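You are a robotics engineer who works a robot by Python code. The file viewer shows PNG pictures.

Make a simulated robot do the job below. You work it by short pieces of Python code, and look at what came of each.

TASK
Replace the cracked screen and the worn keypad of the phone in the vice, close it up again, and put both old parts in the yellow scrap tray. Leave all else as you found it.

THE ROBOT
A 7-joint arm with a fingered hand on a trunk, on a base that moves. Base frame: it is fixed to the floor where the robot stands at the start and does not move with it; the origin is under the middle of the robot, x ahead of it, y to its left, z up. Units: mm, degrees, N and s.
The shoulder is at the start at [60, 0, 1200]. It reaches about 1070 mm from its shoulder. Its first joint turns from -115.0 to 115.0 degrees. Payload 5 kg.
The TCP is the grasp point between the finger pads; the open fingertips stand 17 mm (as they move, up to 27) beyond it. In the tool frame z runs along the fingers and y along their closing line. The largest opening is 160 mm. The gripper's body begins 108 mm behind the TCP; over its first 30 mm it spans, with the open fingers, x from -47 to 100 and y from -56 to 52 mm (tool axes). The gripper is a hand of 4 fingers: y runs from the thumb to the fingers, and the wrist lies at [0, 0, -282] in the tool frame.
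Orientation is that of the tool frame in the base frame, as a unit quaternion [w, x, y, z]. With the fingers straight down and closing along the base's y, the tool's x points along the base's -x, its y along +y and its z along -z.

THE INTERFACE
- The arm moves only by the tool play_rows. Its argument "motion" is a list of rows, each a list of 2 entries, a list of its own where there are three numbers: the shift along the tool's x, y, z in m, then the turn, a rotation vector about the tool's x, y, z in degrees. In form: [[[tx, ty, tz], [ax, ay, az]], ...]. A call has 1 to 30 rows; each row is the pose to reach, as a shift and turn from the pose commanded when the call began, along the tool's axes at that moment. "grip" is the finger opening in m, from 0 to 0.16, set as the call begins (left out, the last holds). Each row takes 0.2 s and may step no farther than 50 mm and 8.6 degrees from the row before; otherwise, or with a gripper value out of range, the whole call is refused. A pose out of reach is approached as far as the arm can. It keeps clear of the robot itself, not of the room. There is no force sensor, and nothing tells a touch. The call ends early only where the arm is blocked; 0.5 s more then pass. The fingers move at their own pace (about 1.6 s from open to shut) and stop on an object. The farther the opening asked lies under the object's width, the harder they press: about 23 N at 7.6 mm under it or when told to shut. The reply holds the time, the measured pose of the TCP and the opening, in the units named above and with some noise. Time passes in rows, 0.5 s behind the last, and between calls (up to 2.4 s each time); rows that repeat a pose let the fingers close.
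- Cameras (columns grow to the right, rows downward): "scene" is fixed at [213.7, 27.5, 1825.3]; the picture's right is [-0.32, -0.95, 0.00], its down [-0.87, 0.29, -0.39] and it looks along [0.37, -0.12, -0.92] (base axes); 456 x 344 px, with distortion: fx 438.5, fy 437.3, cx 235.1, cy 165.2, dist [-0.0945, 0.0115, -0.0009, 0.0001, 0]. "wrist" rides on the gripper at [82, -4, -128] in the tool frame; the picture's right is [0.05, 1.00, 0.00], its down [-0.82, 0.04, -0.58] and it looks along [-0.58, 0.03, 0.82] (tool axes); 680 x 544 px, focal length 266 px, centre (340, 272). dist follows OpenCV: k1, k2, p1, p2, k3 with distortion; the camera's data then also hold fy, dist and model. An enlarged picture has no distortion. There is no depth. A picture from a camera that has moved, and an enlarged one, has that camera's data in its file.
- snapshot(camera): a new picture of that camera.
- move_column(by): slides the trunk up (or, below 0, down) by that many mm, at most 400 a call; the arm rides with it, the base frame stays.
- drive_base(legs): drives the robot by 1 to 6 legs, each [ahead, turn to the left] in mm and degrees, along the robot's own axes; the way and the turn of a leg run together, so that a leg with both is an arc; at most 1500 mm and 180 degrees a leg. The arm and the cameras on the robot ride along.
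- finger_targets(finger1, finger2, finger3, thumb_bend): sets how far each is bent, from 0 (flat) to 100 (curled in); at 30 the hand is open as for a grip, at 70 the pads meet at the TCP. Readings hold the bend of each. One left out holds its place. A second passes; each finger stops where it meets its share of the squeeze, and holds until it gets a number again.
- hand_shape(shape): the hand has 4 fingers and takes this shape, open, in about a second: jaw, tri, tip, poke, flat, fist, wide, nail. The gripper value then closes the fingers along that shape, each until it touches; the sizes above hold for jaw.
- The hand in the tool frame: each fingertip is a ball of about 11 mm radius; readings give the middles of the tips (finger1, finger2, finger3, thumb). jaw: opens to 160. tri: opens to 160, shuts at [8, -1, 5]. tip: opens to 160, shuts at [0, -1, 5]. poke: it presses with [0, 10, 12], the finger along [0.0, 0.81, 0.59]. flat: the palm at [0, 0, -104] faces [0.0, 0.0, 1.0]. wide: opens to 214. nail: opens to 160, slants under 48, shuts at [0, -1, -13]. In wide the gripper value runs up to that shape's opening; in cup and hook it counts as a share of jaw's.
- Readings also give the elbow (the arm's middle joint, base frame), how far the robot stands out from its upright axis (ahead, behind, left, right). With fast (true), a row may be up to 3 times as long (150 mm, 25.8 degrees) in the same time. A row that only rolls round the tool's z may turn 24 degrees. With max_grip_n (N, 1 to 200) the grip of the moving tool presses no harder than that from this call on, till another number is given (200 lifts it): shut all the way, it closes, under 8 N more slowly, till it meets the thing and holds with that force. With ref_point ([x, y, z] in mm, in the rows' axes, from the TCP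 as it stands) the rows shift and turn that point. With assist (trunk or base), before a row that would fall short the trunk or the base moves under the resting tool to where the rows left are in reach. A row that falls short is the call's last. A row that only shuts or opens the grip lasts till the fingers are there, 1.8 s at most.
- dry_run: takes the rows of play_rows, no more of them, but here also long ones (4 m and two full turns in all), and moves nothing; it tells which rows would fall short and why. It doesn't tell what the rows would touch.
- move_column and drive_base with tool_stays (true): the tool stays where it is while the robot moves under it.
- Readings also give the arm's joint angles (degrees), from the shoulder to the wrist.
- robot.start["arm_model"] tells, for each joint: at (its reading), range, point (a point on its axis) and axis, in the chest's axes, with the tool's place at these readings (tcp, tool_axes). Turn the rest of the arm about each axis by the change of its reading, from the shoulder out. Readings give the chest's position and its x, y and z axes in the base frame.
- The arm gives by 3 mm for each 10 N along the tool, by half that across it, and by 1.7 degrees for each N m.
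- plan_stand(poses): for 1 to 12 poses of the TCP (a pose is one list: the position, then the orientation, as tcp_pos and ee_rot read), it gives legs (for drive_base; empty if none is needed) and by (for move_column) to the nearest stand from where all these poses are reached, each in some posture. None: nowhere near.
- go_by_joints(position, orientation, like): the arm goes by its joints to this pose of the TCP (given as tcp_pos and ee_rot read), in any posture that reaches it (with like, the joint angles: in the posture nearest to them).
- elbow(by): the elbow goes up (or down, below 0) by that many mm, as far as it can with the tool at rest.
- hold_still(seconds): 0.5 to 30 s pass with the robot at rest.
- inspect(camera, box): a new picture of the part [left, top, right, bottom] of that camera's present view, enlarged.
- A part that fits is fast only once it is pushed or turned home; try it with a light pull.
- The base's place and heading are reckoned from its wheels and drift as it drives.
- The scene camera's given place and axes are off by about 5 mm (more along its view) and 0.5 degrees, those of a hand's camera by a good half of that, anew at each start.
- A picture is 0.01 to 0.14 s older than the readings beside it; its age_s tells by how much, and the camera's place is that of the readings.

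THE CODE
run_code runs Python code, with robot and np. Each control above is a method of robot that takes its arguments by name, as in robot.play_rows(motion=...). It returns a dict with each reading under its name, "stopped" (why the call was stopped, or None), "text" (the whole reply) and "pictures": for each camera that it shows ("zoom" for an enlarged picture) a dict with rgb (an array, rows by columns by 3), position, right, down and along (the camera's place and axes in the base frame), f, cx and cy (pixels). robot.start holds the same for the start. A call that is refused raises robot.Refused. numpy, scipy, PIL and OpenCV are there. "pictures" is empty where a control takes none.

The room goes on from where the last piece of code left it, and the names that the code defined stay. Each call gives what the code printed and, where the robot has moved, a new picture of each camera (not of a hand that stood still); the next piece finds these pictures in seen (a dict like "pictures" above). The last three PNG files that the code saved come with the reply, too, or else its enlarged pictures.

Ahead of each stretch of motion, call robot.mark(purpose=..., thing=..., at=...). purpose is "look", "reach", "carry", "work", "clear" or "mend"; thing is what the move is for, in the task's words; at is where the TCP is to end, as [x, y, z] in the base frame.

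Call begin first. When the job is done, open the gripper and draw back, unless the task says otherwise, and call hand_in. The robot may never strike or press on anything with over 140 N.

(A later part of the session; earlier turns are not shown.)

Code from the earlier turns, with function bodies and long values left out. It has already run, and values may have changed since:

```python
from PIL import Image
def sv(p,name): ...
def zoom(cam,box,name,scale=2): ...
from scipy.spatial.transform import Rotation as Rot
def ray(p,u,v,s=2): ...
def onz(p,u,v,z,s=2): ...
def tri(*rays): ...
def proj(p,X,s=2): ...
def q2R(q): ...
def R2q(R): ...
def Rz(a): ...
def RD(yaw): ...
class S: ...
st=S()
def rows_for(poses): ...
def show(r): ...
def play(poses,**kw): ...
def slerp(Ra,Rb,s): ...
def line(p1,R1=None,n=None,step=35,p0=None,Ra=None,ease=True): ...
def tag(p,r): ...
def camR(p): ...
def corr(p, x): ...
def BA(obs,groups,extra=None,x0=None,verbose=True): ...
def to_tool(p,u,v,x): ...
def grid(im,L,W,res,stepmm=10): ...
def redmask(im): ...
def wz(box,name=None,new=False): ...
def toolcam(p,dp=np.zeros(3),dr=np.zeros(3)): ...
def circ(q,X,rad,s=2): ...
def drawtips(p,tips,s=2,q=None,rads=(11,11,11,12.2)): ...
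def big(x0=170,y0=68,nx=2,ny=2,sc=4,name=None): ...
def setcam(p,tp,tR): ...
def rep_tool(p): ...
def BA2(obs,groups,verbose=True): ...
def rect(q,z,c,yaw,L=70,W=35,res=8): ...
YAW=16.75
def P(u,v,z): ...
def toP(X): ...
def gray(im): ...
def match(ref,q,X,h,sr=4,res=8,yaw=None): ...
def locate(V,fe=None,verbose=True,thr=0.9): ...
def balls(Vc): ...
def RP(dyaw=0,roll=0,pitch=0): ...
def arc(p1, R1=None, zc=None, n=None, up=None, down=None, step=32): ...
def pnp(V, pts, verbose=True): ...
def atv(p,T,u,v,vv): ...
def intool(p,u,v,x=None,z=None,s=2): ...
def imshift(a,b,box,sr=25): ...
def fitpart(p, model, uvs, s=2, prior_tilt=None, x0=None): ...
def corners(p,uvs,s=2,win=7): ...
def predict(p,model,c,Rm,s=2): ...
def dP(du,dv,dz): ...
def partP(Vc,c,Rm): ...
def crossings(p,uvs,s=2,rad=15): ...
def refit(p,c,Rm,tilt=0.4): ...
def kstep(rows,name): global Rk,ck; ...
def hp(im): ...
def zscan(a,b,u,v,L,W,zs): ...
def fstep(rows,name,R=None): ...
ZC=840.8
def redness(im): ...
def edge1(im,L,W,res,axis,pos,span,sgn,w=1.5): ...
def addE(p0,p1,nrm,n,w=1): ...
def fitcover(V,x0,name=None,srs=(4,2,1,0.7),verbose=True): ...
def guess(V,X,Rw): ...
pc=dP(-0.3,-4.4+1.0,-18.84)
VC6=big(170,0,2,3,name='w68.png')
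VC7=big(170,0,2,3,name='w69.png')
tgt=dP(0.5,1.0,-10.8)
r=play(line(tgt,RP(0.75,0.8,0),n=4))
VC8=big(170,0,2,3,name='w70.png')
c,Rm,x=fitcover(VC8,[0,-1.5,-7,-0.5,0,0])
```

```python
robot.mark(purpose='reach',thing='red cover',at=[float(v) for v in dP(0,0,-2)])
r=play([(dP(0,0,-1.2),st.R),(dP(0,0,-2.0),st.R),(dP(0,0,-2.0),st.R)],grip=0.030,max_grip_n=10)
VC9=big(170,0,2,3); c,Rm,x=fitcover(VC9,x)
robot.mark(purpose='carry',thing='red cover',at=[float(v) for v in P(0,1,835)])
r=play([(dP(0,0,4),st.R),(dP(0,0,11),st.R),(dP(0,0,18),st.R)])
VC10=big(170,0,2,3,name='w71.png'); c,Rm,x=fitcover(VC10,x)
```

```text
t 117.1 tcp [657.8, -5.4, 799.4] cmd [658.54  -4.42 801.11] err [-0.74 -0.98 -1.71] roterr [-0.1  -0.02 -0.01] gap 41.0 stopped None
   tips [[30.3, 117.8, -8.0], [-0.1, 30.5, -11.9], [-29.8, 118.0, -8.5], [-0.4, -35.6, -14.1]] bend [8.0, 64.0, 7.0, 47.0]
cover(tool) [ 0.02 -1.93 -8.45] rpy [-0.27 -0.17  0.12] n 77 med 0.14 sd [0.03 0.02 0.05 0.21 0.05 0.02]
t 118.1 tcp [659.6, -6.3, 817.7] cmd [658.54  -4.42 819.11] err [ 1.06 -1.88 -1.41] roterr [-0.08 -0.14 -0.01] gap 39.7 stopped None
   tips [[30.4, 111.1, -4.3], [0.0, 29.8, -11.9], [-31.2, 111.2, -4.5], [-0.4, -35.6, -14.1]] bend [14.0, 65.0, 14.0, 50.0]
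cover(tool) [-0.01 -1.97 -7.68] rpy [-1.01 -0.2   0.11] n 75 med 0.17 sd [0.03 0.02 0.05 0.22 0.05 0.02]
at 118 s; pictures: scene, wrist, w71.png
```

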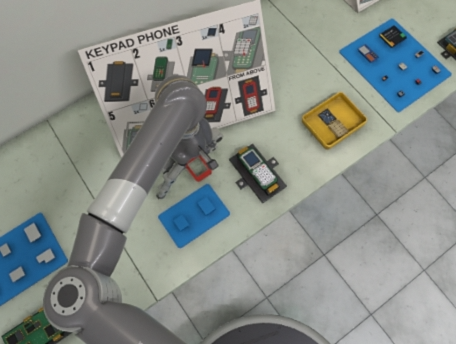

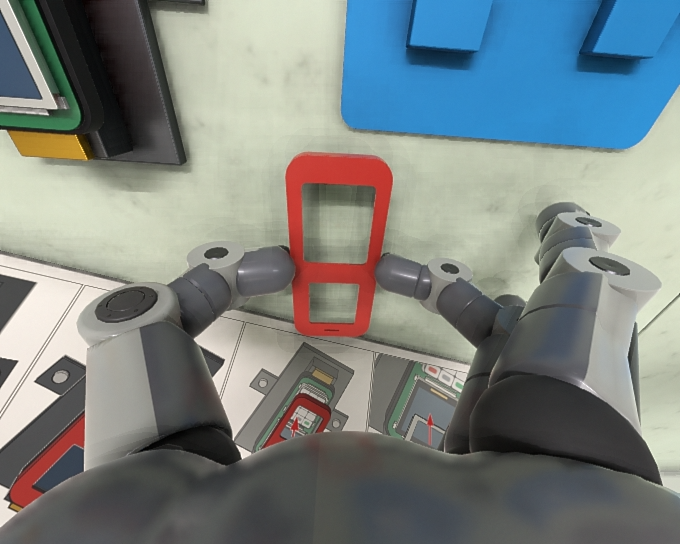

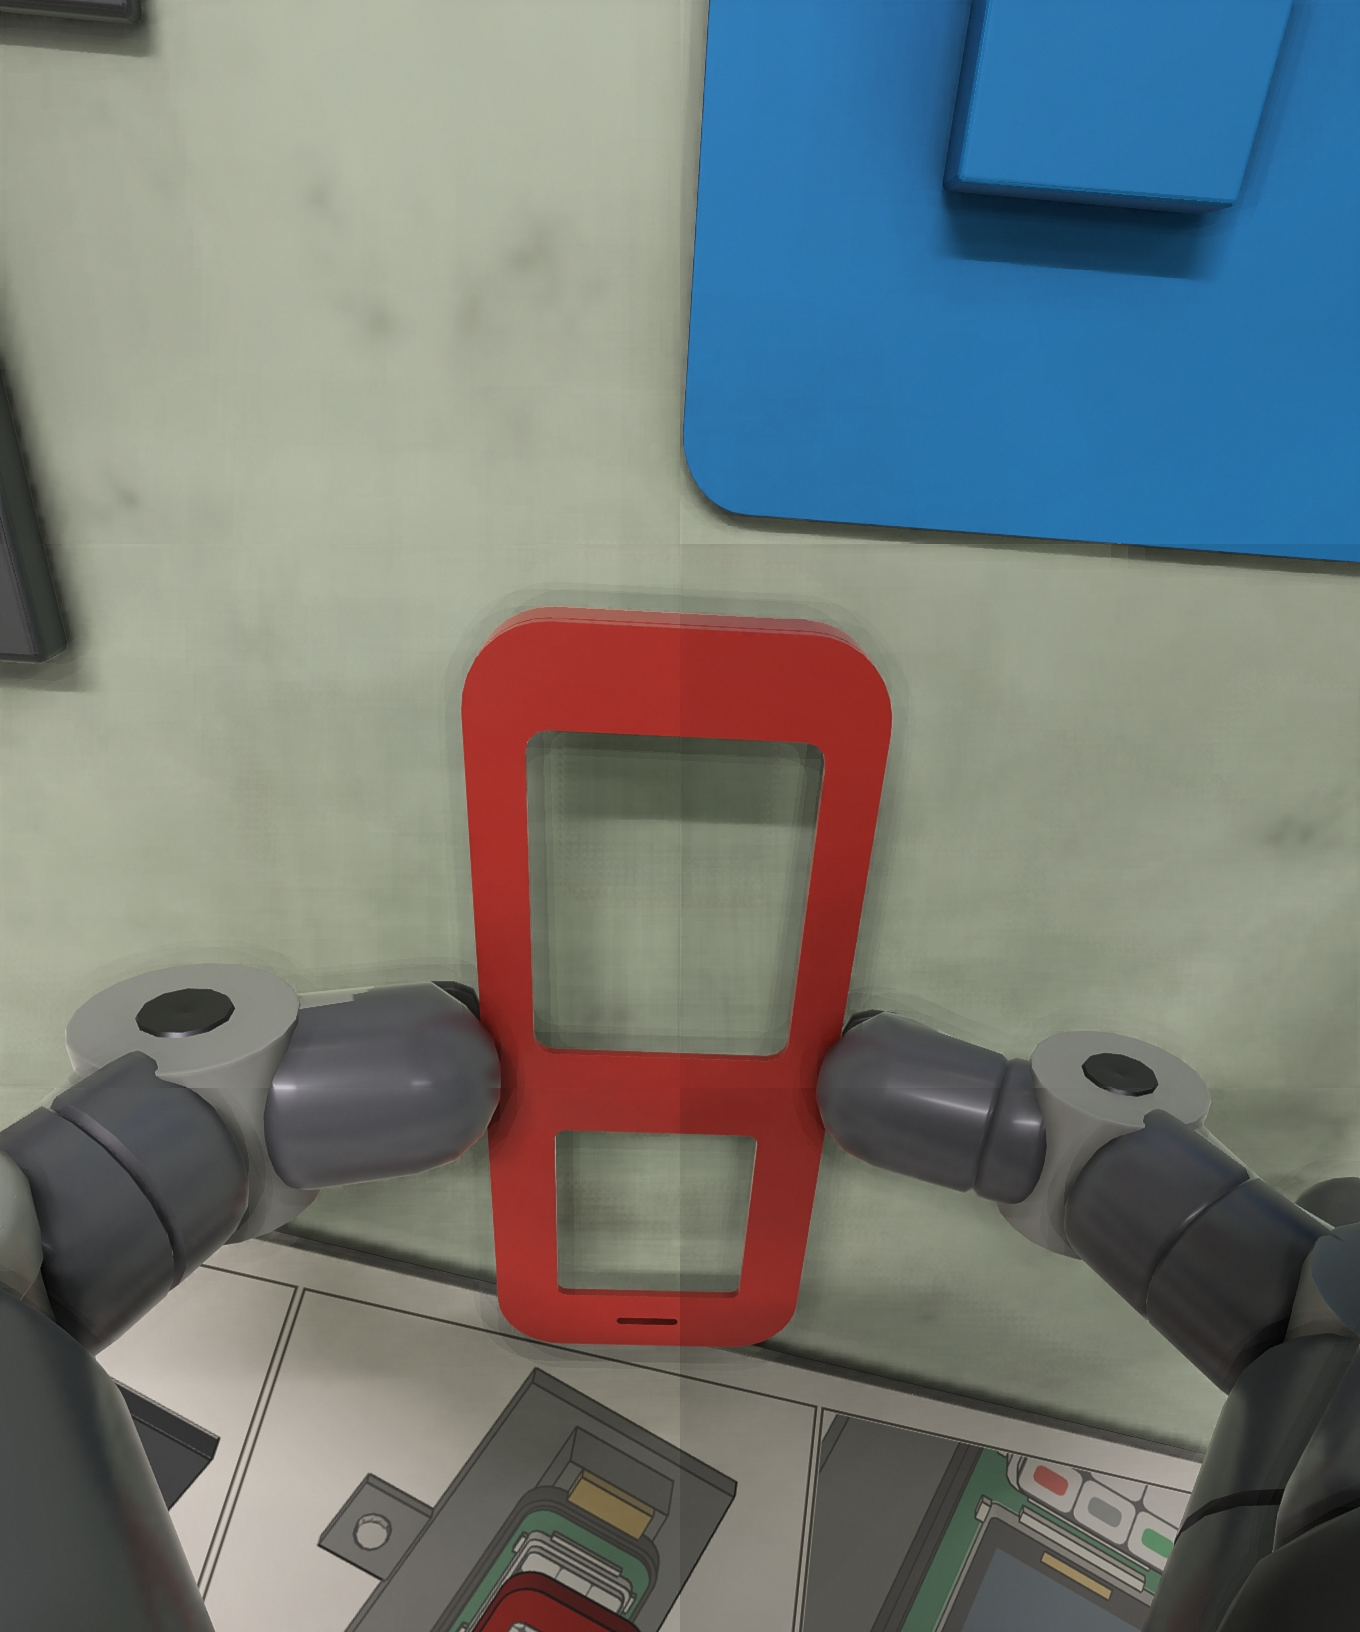

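```python
r=robot.hold_still(seconds=0.6); show(r); st.last=r
VC11=big(170,0,2,3); c,Rm,x=fitcover(VC11,x)
Image.fromarray(VC11['rgb'][850:1300,300:1050]).resize((1500,900),Image.LANCZOS).save('w72.png')
```

```text
t 118.7 tcp [659.5, -6.4, 817.5] cmd [658.54  -4.42 819.11] err [ 0.96 -1.98 -1.61] roterr [-0.2  -0.15 -0.01] gap 39.7 stopped None
   tips [[30.4, 111.1, -4.3], [0.0, 29.8, -11.9], [-31.2, 111.2, -4.5], [-0.4, -35.6, -14.1]] bend [14.0, 65.0, 14.0, 50.0]
cover(tool) [-0.   -1.97 -7.68] rpy [-1.02 -0.21  0.11] n 75 med 0.16 sd [0.03 0.02 0.05 0.21 0.05 0.02]
at 119 s; pictures: scene, wrist, w72.png
```

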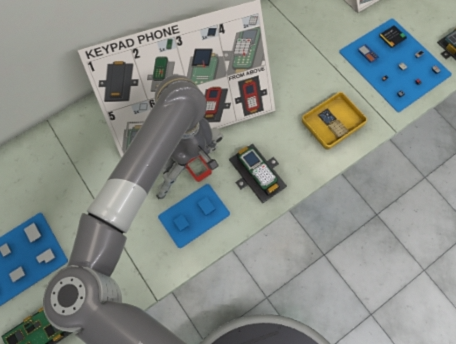

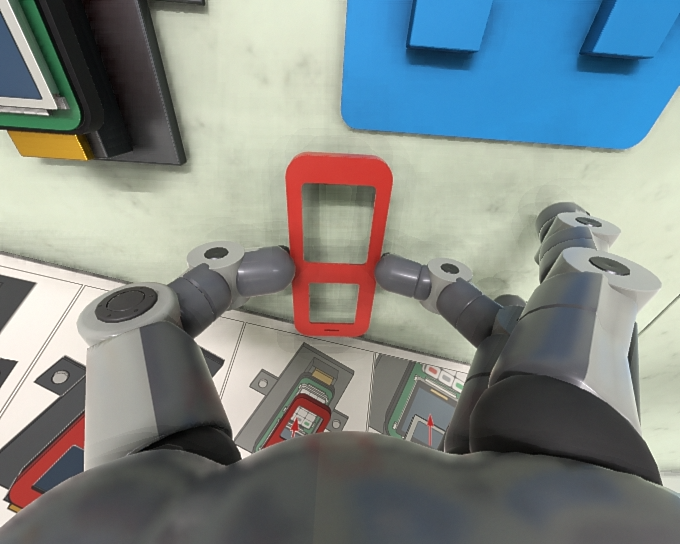

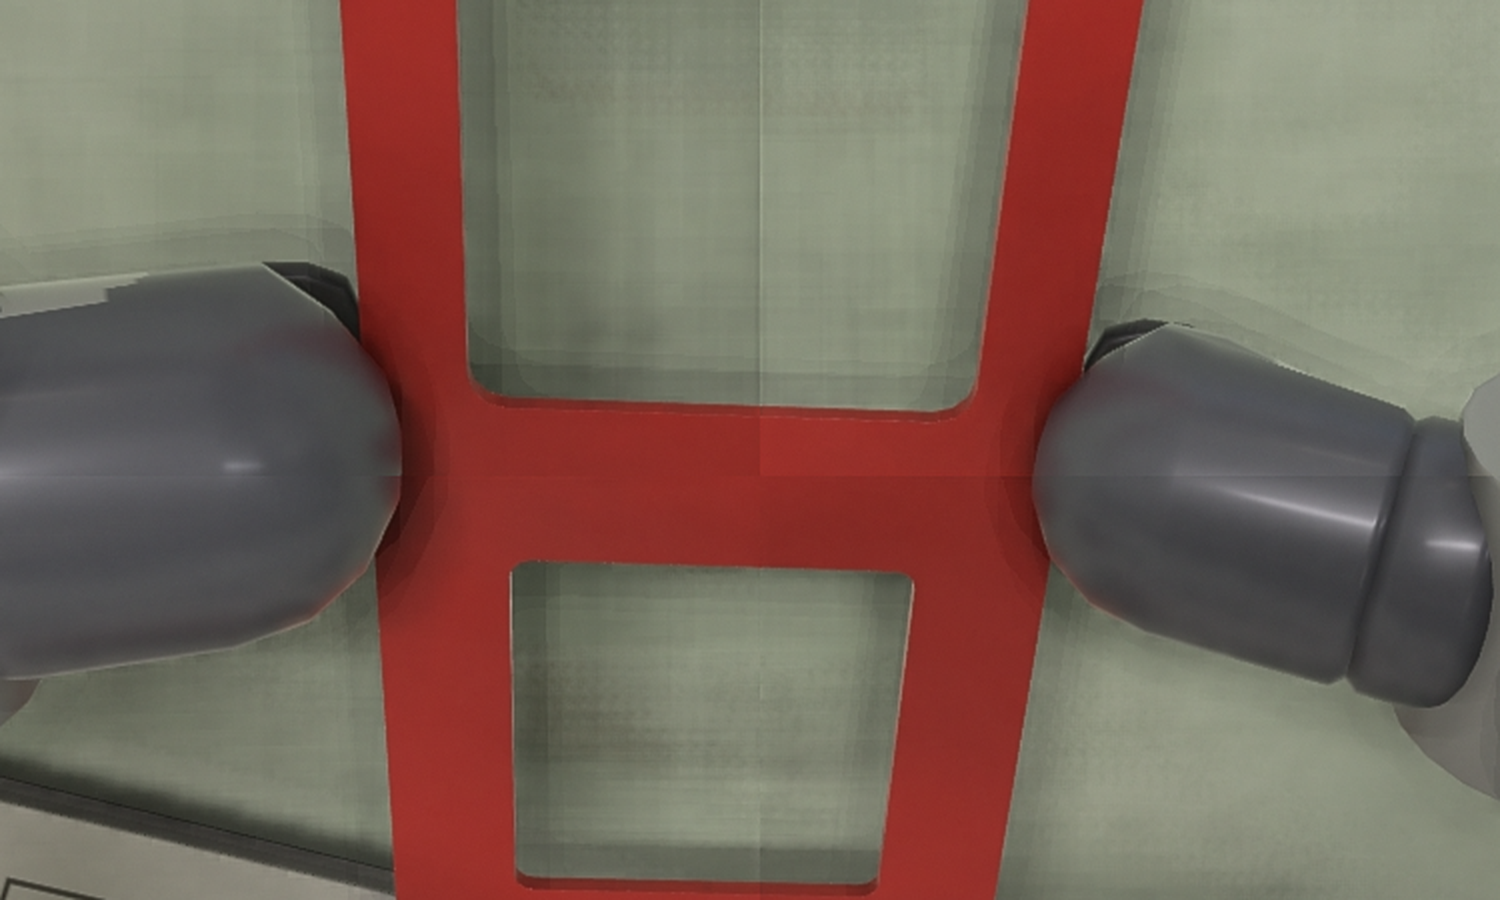

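```python
cc,Rc=c.copy(),Rm.copy(); xc=x.copy()
Rseat=Rz(YAW)@Rot.from_euler('xyz',[0.1,-0.02,-0.05],degrees=True).as_matrix()
Rt=Rseat@Rc.T
tgt=P(0,0,ZC+13)-Rt@cc+Rz(YAW)@np.array([0.4,0.5,1.5])
poses=arc(tgt,Rt,up=70,down=35,step=26)
print(np.round([toP(p) for p,_ in poses],1))
robot.mark(purpose='carry',thing='red cover',at=[float(v) for v in tgt-[0,0,13]])
r=play(poses)
VD1=big(170,0,2,3,name='w73.png'); c,Rm,x=fitcover(VD1,x); VD1c=locate(VD1); partP(VD1c,c,Rm)
```

```text
[[115.3 119.5 823. ]
 [113.6 117.7 833.6]
 [107.4 111.4 847.2]
 [ 95.8  99.7 859.3]
 [ 80.6  84.2 867.6]
 [ 63.6  66.9 872. ]
 [ 46.3  49.3 873.2]
 [ 30.   32.7 871.3]
 [ 16.   18.5 866.8]
 [  5.7   8.  859.7]
 [  0.9   3.1 851.5]
 [  0.4   2.6 847.7]]
t 121.6 tcp [582.2, -152.2, 843.4] cmd [ 582.11 -149.59  847.66] err [ 0.09 -2.61 -4.26] roterr [-0.03 -0.12  0.09] gap 39.7 stopped None
   tips [[30.4, 111.1, -4.3], [0.0, 29.8, -11.9], [-31.2, 111.2, -4.5], [-0.4, -35.6, -14.1]] bend [14.0, 65.0, 14.0, 50.0]
cover(tool) [ 0.04 -1.99 -7.79] rpy [-1.09 -0.07  0.11] n 76 med 0.14 sd [0.03 0.02 0.05 0.22 0.05 0.02]
located: phone uvz [ -0.68   1.14 844.44] true-cmd [-1.06 -1.48 -3.22] true-rep [-1.13  0.89  0.58] rot-cmd [-0.05 -0.09  0.06] n 14 px [0.2 0.1 0.3 0.3 0.1 0.2 0.2 0.3 0.9 0.7 0.6 0.1 3.1 2.3]
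part at [ -0.71  -1.   852.18] rpy [-0.03  0.03  0.01]
at 122 s; pictures: scene, wrist, w73.png
```

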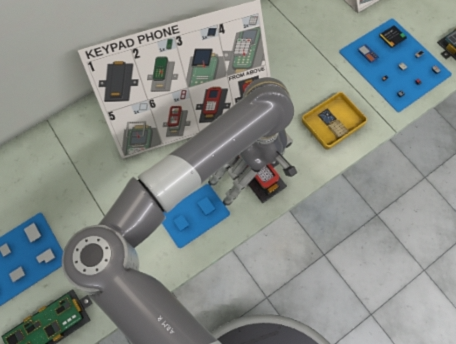

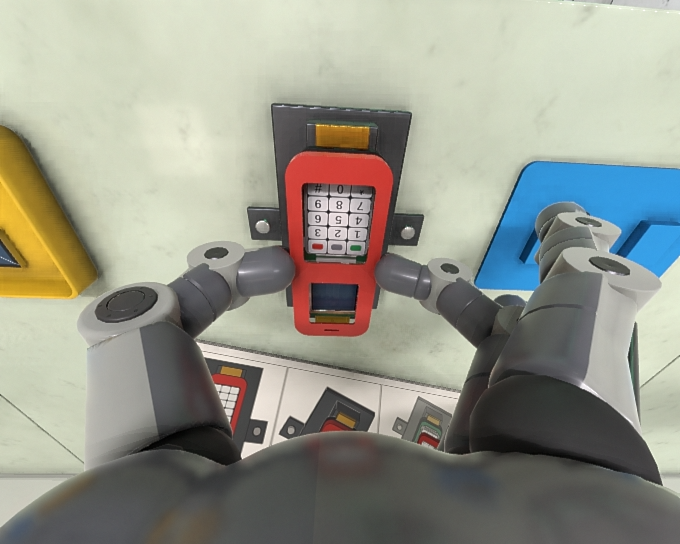

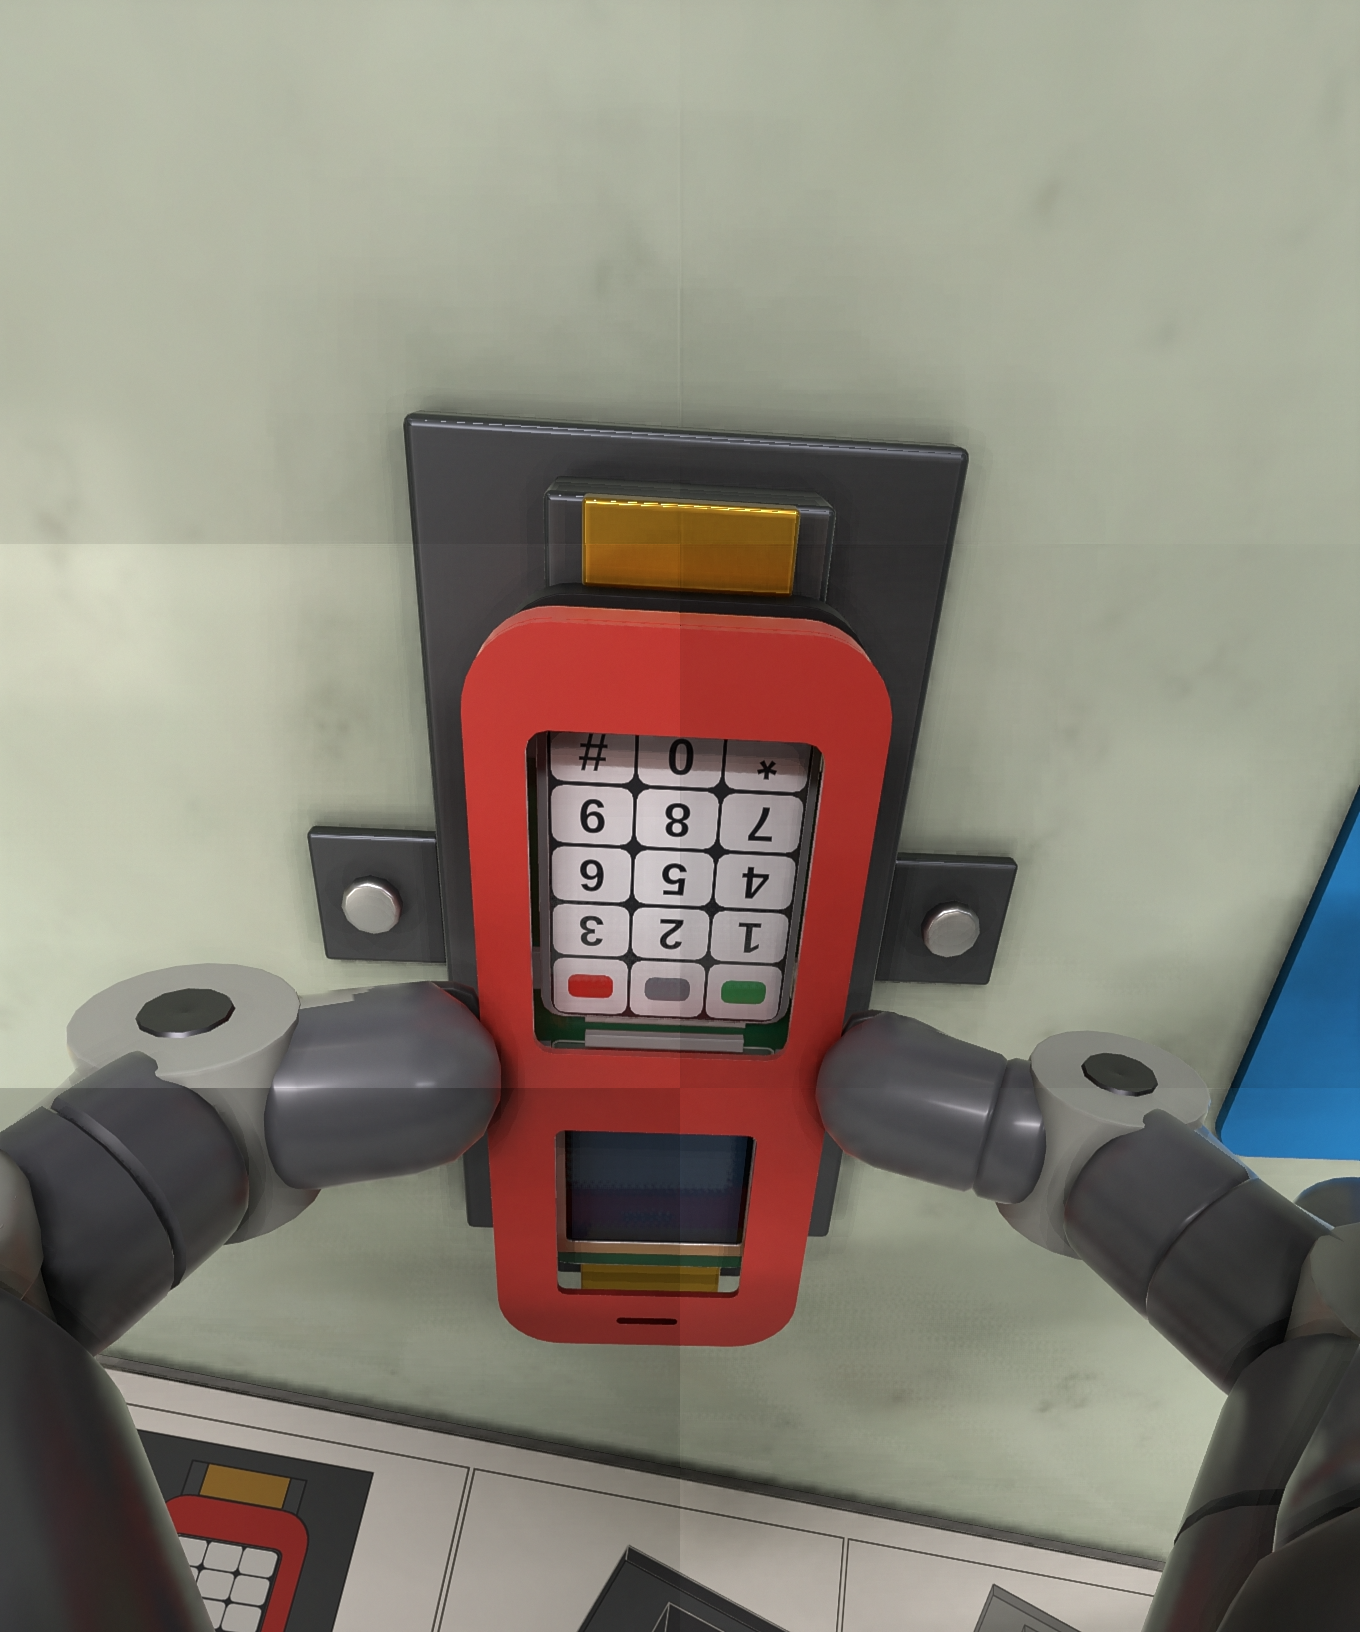

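```python
tgt=dP(0.6,0.9,-7.8)
robot.mark(purpose='carry',thing='red cover',at=[float(v) for v in tgt-[0,0,3.5]])
r=play(line(tgt,n=3))
VD2=big(170,0,2,3,name='w74.png'); c,Rm,x=fitcover(VD2,x); VD2c=locate(VD2); partP(VD2c,c,Rm)
```

```text
t 122.5 tcp [584.4, -151.0, 837.3] cmd [ 582.42 -148.55  839.86] err [ 1.98 -2.45 -2.56] roterr [-0.03 -0.12  0.09] gap 39.7 stopped None
   tips [[30.4, 111.1, -4.3], [0.0, 29.8, -11.9], [-31.2, 111.2, -4.5], [-0.4, -35.6, -14.1]] bend [14.0, 65.0, 14.0, 50.0]
cover(tool) [ 0.05 -1.99 -7.79] rpy [-1.17 -0.06  0.1 ] n 80 med 0.15 sd [0.03 0.02 0.05 0.21 0.05 0.02]
located: phone uvz [  1.8    1.7  837.23] true-cmd [ 0.82 -1.82 -2.63] true-rep [-1.37  1.24 -0.07] rot-cmd [-0.04 -0.12  0.07] n 15 px [ 0.4  0.1  0.3  0.3  0.2  0.3  0.3  0.4  0.9  0.8 14.8  0.8  0.2  3.   2.3]
part at [  1.75  -0.44 844.98] rpy [-0.09 -0.    0.01]
at 123 s; pictures: scene, wrist, w74.png
```

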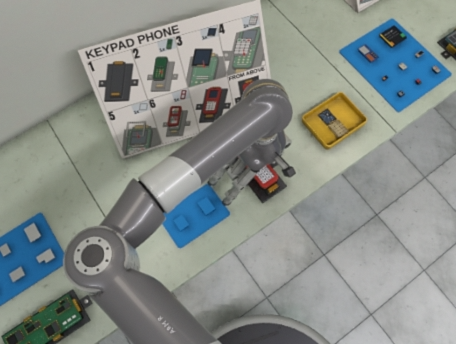

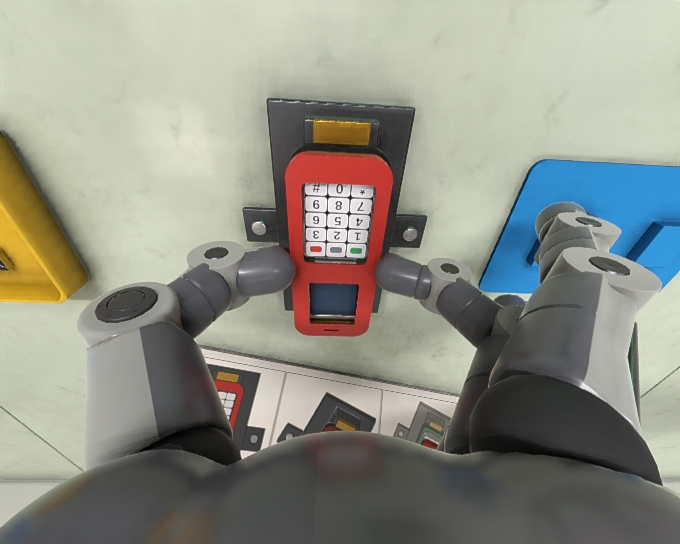

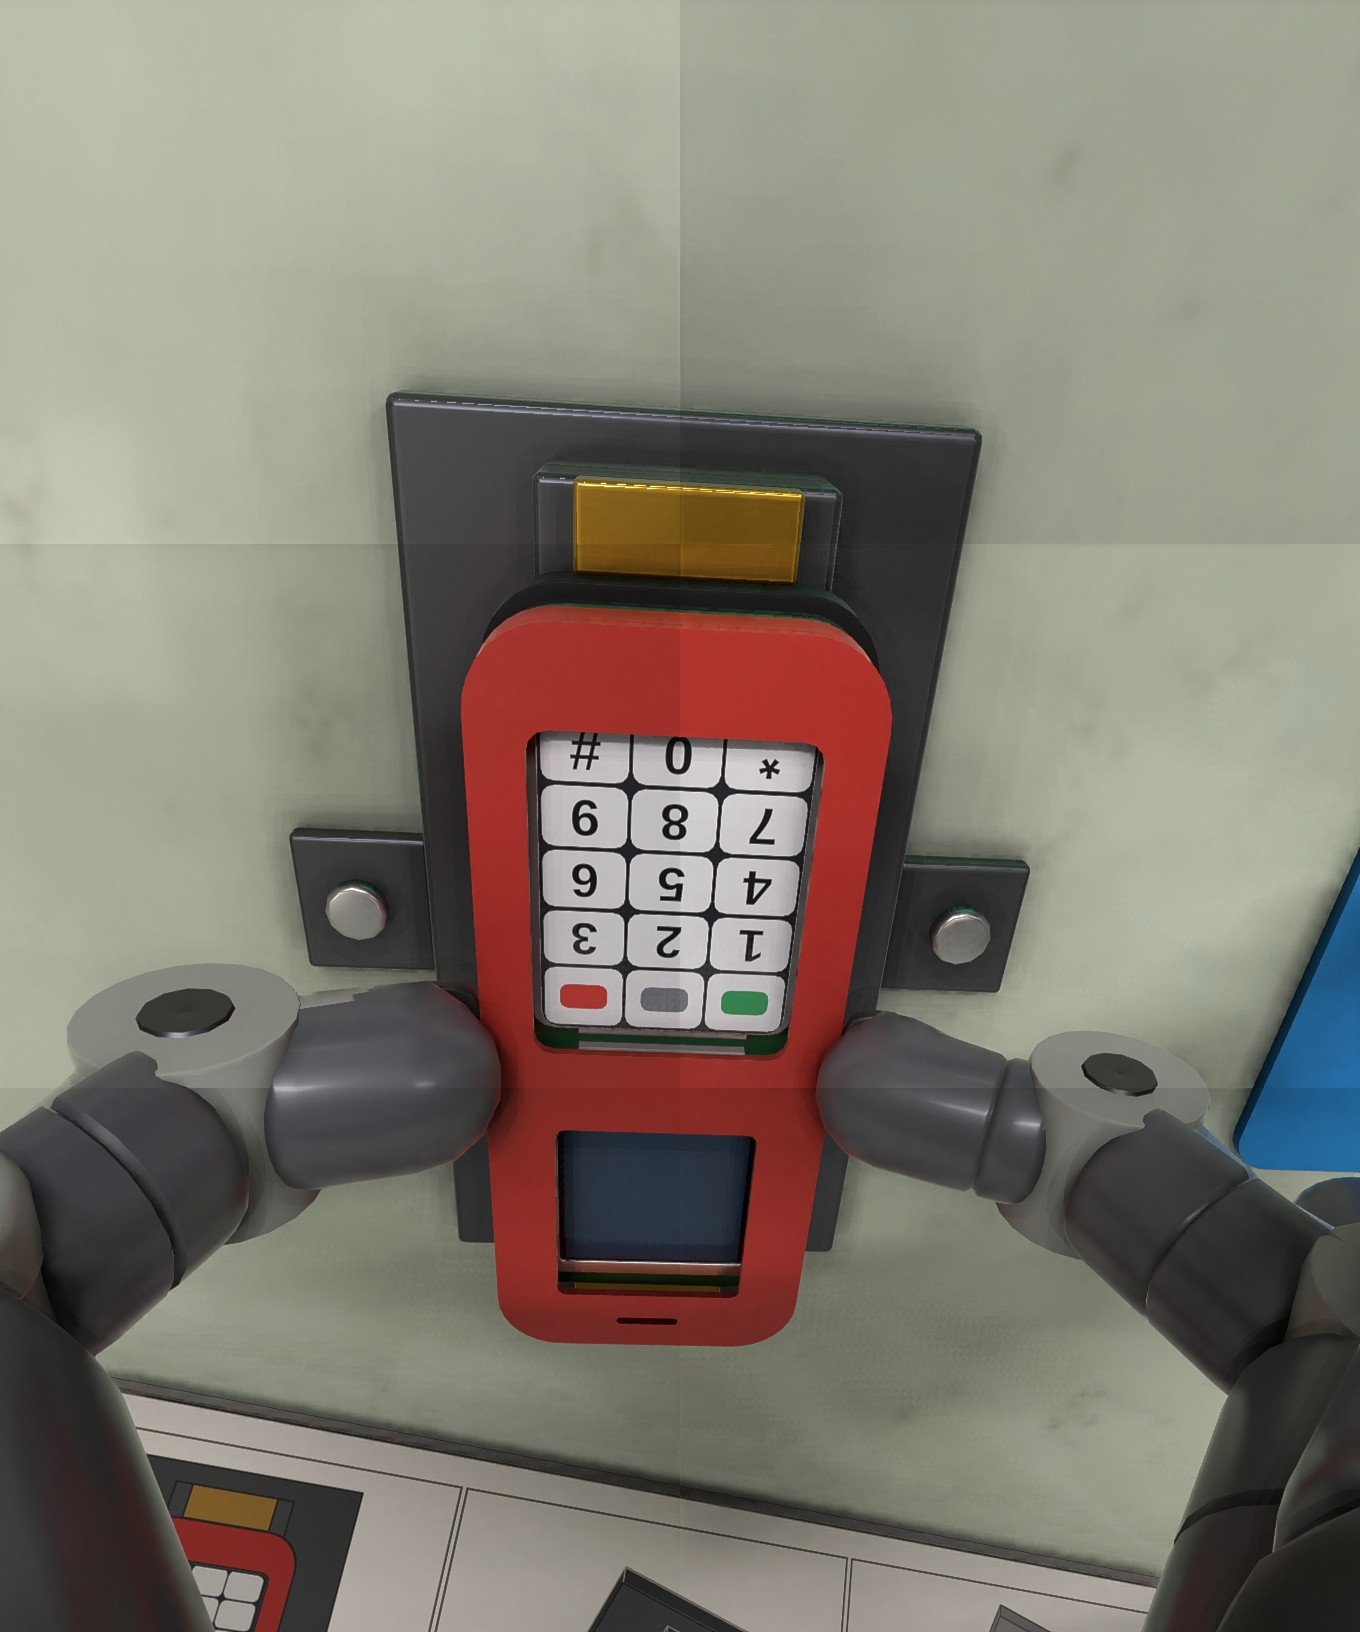

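```python
tgt=dP(-1.6,0.4,-1.3)
r=play(line(tgt,n=2,ease=False))
VD3=big(170,0,2,3); c,Rm,x=fitcover(VD3,x); VD3c=locate(VD3); partP(VD3c,c,Rm)
def crop(V,name): Image.fromarray(V['rgb'][520:1400,350:1000]).resize((975,1320),Image.LANCZOS).save(name)
crop(VD3,'w75.png')
```

```text
t 123.0 tcp [582.2, -151.5, 837.3] cmd [ 580.78 -148.63  838.56] err [ 1.42 -2.87 -1.26] roterr [-0.03 -0.12  0.09] gap 39.7 stopped None
   tips [[30.4, 111.1, -4.3], [0.0, 29.8, -11.9], [-31.2, 111.2, -4.5], [-0.4, -35.6, -14.1]] bend [14.0, 65.0, 14.0, 50.0]
cover(tool) [ 0.02 -1.99 -7.79] rpy [-1.11 -0.04  0.11] n 79 med 0.15 sd [0.03 0.02 0.05 0.21 0.05 0.02]
located: phone uvz [ -0.22   2.09 836.94] true-cmd [ 0.4  -1.83 -1.62] true-rep [-0.01 -0.24  0.2 ] rot-cmd [-0.07 -0.1   0.03] n 14 px [0.3 0.2 0.3 0.3 0.4 0.6 0.3 0.3 1.2 1.  0.9 0.1 3.4 2.5]
part at [ -0.23  -0.05 844.68] rpy [-0.06  0.05 -0.01]
at 123 s; pictures: scene, wrist, w75.png
```

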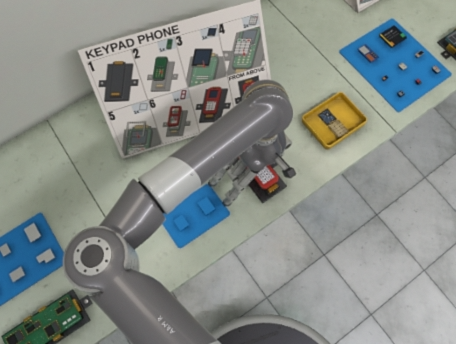

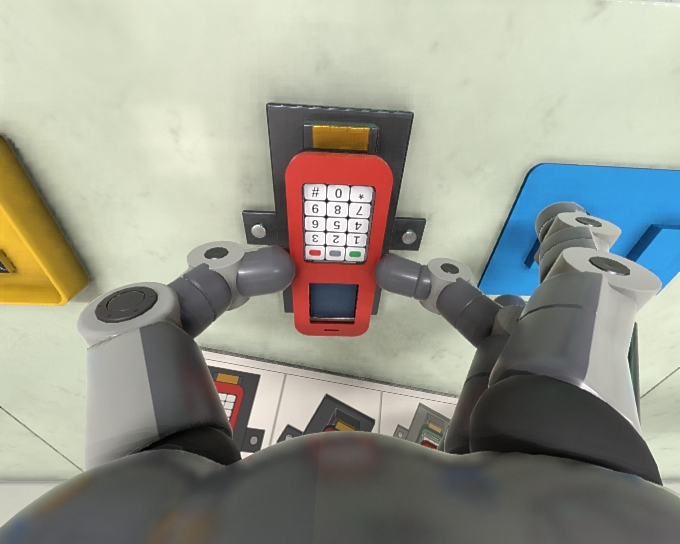

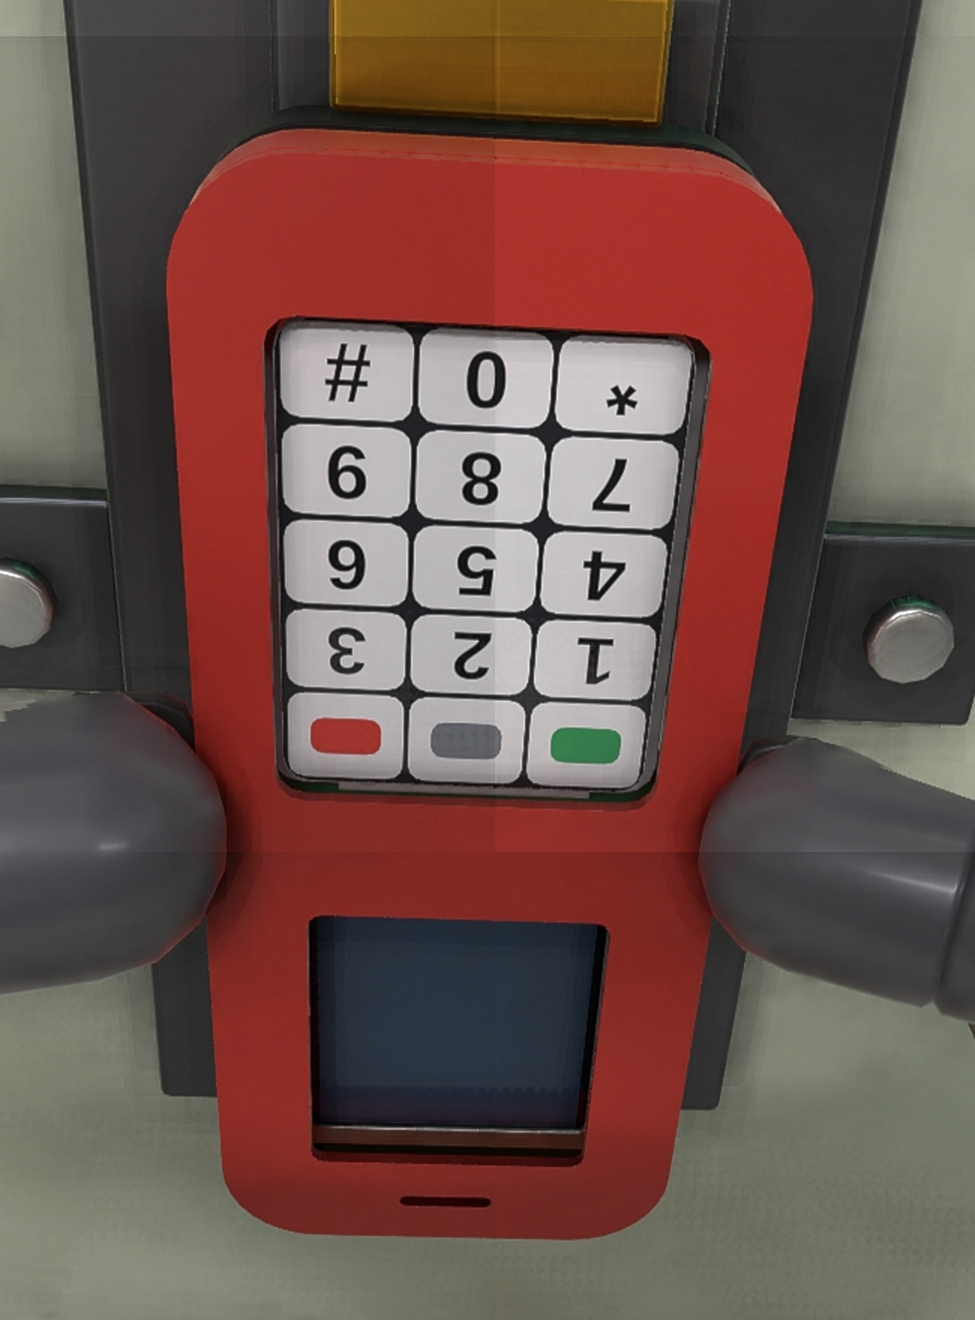

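```python
tgt=dP(0.1,0,-2.8)
r=play(line(tgt,n=3,ease=False))
VD4=big(170,0,2,3); c,Rm,x=fitcover(VD4,x); VD4c=locate(VD4); partP(VD4c,c,Rm)
crop(VD4,'w76.png')
```

```text
t 123.7 tcp [582.0, -149.9, 834.8] cmd [ 580.87 -148.6   835.76] err [ 1.13 -1.3  -0.96] roterr [ 0.09 -0.11  0.09] gap 39.7 stopped None
   tips [[30.4, 111.1, -4.3], [0.0, 29.8, -11.9], [-31.2, 111.2, -4.5], [-0.4, -35.6, -14.1]] bend [14.0, 65.0, 14.0, 50.0]
cover(tool) [ 0.04 -1.91 -8.  ] rpy [-1.69 -0.1   0.1 ] n 83 med 0.11 sd [0.03 0.02 0.05 0.2  0.05 0.02]
located: phone uvz [ -0.23   3.31 834.44] true-cmd [ 0.29 -0.6  -1.32] true-rep [-0.48  0.47  0.64] rot-cmd [-0.1  -0.07  0.04] n 14 px [ 0.3  0.4  0.4  0.4  0.2  0.8  0.3  0.3  1.2  1.1 11.5  0.7  0.1  2.6]
part at [ -0.26   1.26 842.4 ] rpy [-0.68  0.02 -0.01]
at 124 s; pictures: scene, wrist, w76.png
```

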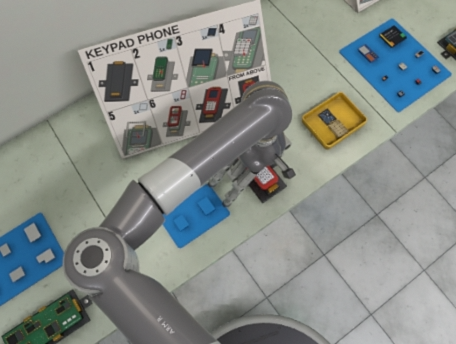

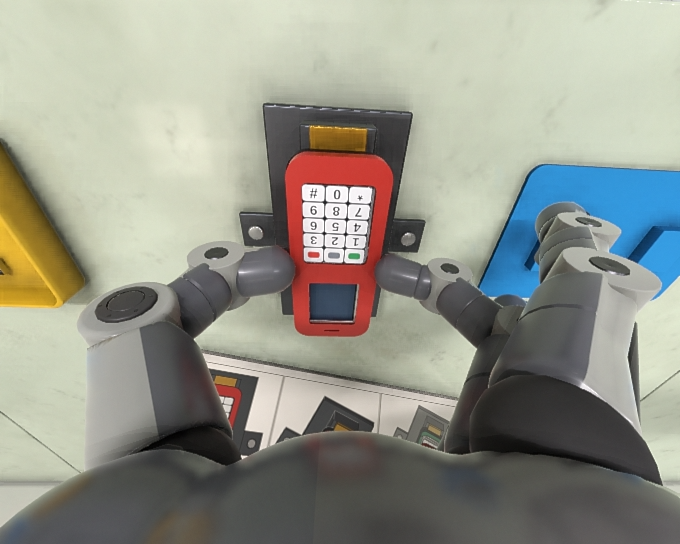

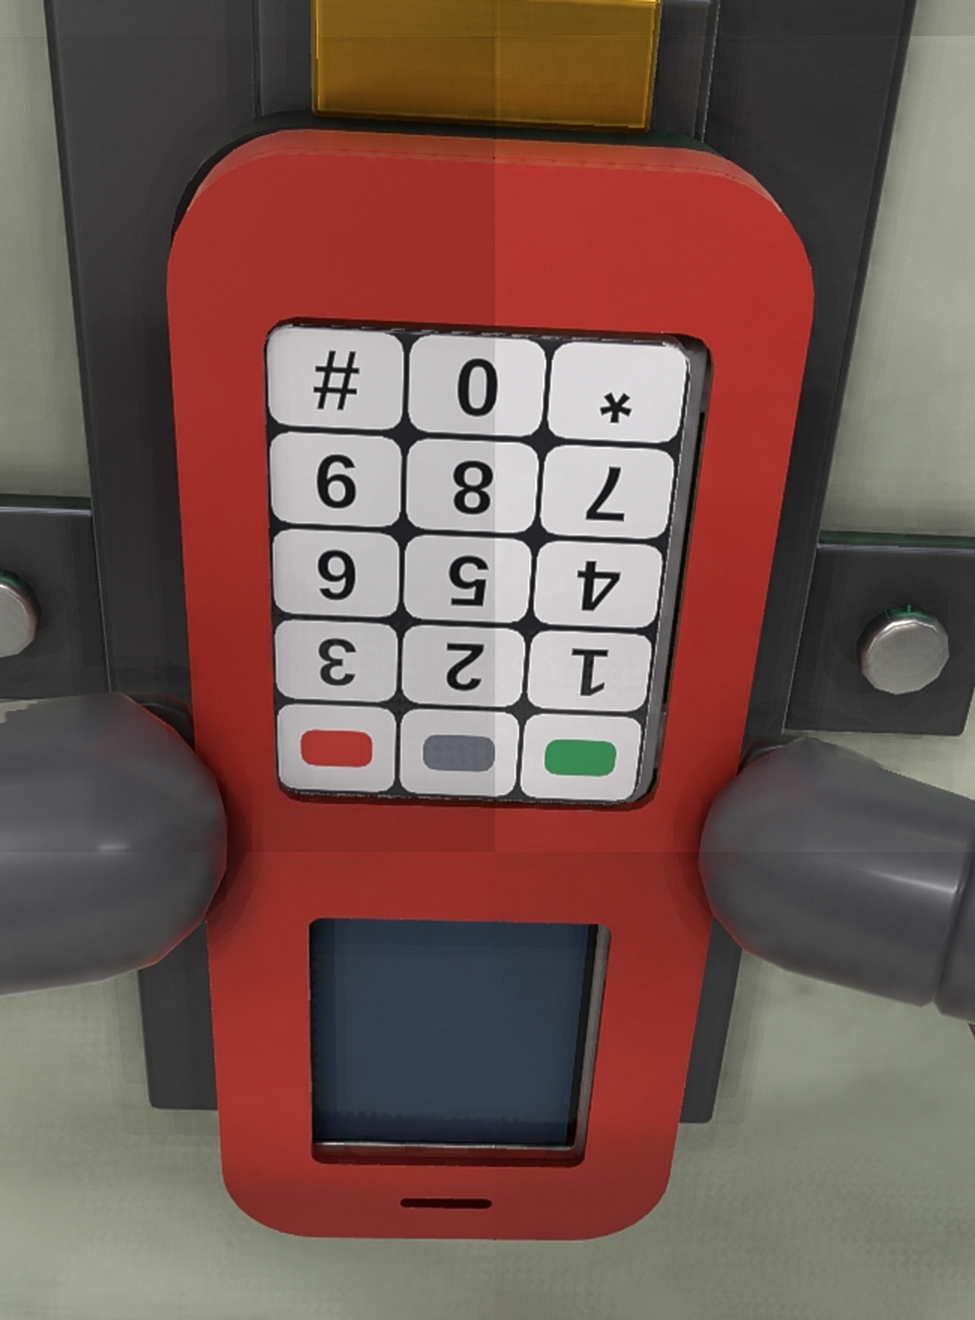

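```python
tgt=dP(0.15,-1.35,0.0)
r=play(line(tgt,n=2,ease=False))
VD5=big(170,0,2,3); c,Rm,x=fitcover(VD5,x); VD5c=locate(VD5); partP(VD5c,c,Rm)
crop(VD5,'w77.png')
```

```text
t 124.5 tcp [581.8, -151.2, 834.7] cmd [ 581.41 -149.85  835.76] err [ 0.39 -1.35 -1.06] roterr [-0.03 -0.13  0.2 ] gap 39.5 stopped None
   tips [[30.4, 111.1, -4.3], [0.0, 29.8, -11.9], [-31.2, 111.2, -4.5], [-0.4, -35.6, -14.1]] bend [14.0, 65.0, 14.0, 50.0]
cover(tool) [ 0.01 -1.93 -7.54] rpy [-1.33 -0.6   0.11] n 82 med 0.1 sd [0.03 0.02 0.05 0.21 0.05 0.02]
located: phone uvz [ -0.58   2.37 834.03] true-cmd [-0.21 -0.19 -1.73] true-rep [ 0.14 -0.33  0.25] rot-cmd [-0.02 -0.08  0.05] n 13 px [0.4 0.3 0.3 0.4 0.1 2.  0.2 0.5 1.4 1.1 0.8 0.2 2.6]
part at [ -0.58   0.3  841.53] rpy [-0.23 -0.49 -0.01]
at 125 s; pictures: scene, wrist, w77.png
```

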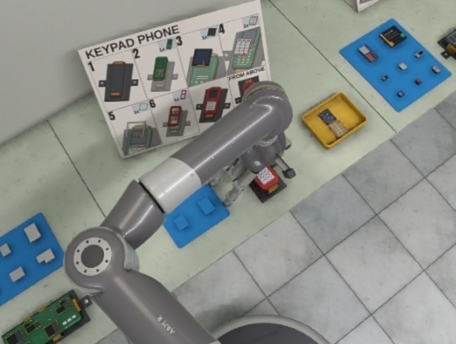

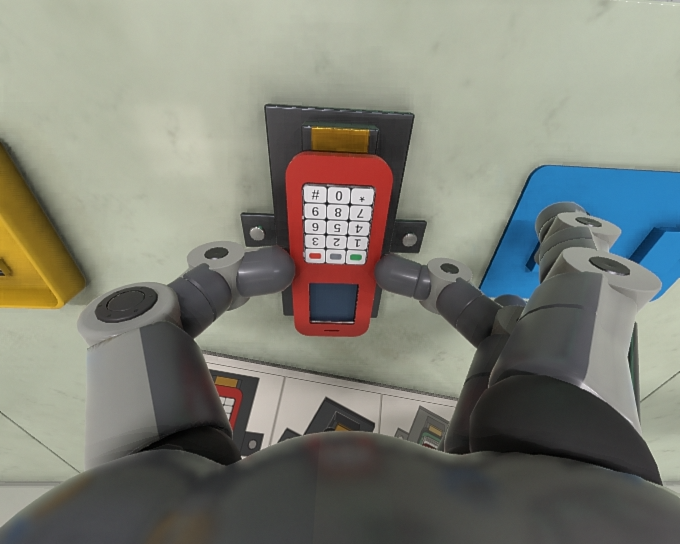

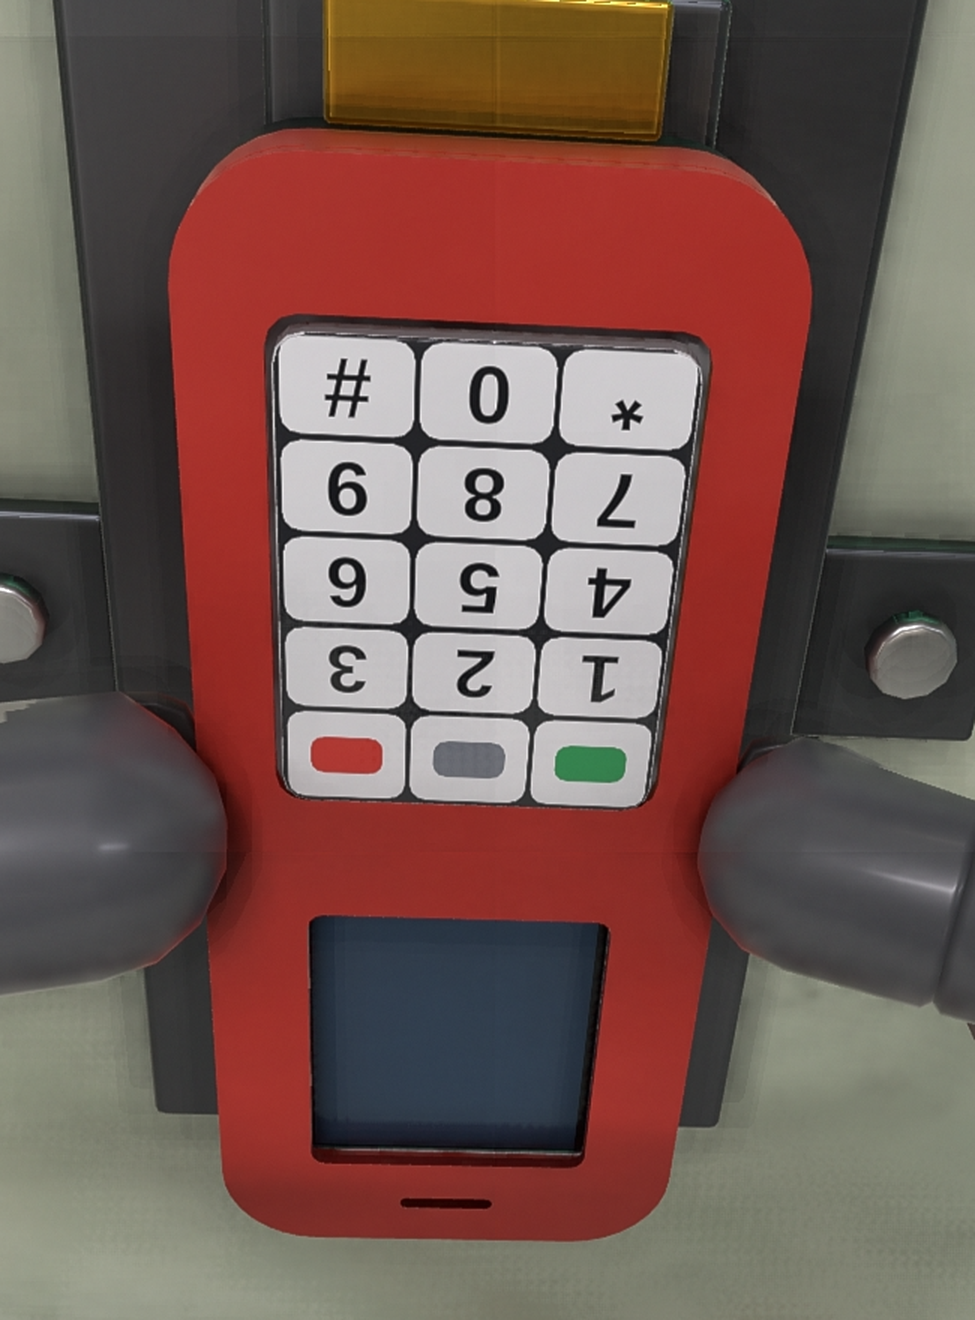

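```python
p1=dP(0.65,-0.1,-0.1); p2=dP(0.65,-0.1,-1.0)
r=play([(p1,st.R),(p2,st.R)])
VD6=big(170,0,2,3); c,Rm,x=fitcover(VD6,x); VD6c=locate(VD6); partP(VD6c,c,Rm)
crop(VD6,'w78.png')
```

```text
t 125.3 tcp [583.5, -150.9, 834.6] cmd [ 582.06 -149.76  834.76] err [ 1.44 -1.14 -0.16] roterr [-0.03 -0.13  0.2 ] gap 39.5 stopped None
   tips [[30.4, 111.1, -4.3], [0.1, 29.8, -11.9], [-31.2, 111.2, -4.5], [-0.4, -35.6, -14.1]] bend [14.0, 65.0, 14.0, 50.0]
cover(tool) [ 0.03 -1.87 -7.54] rpy [-1.02 -0.03 -0.01] n 82 med 0.11 sd [0.03 0.02 0.05 0.2  0.05 0.02]
located: phone uvz [  0.06   1.99 833.35] true-cmd [-0.22 -0.47 -1.41] true-rep [-1.54  0.22 -0.41] rot-cmd [ 0.02 -0.09  0.06] n 15 px [ 0.4  0.3  0.3  0.4  0.2  1.5  0.2  0.4  1.4  1.1 17.9 18.5  0.8  0.1  2.6]
part at [  0.04  -0.03 840.85] rpy [ 0.11  0.07 -0.11]
at 125 s; pictures: scene, wrist, w78.png
```

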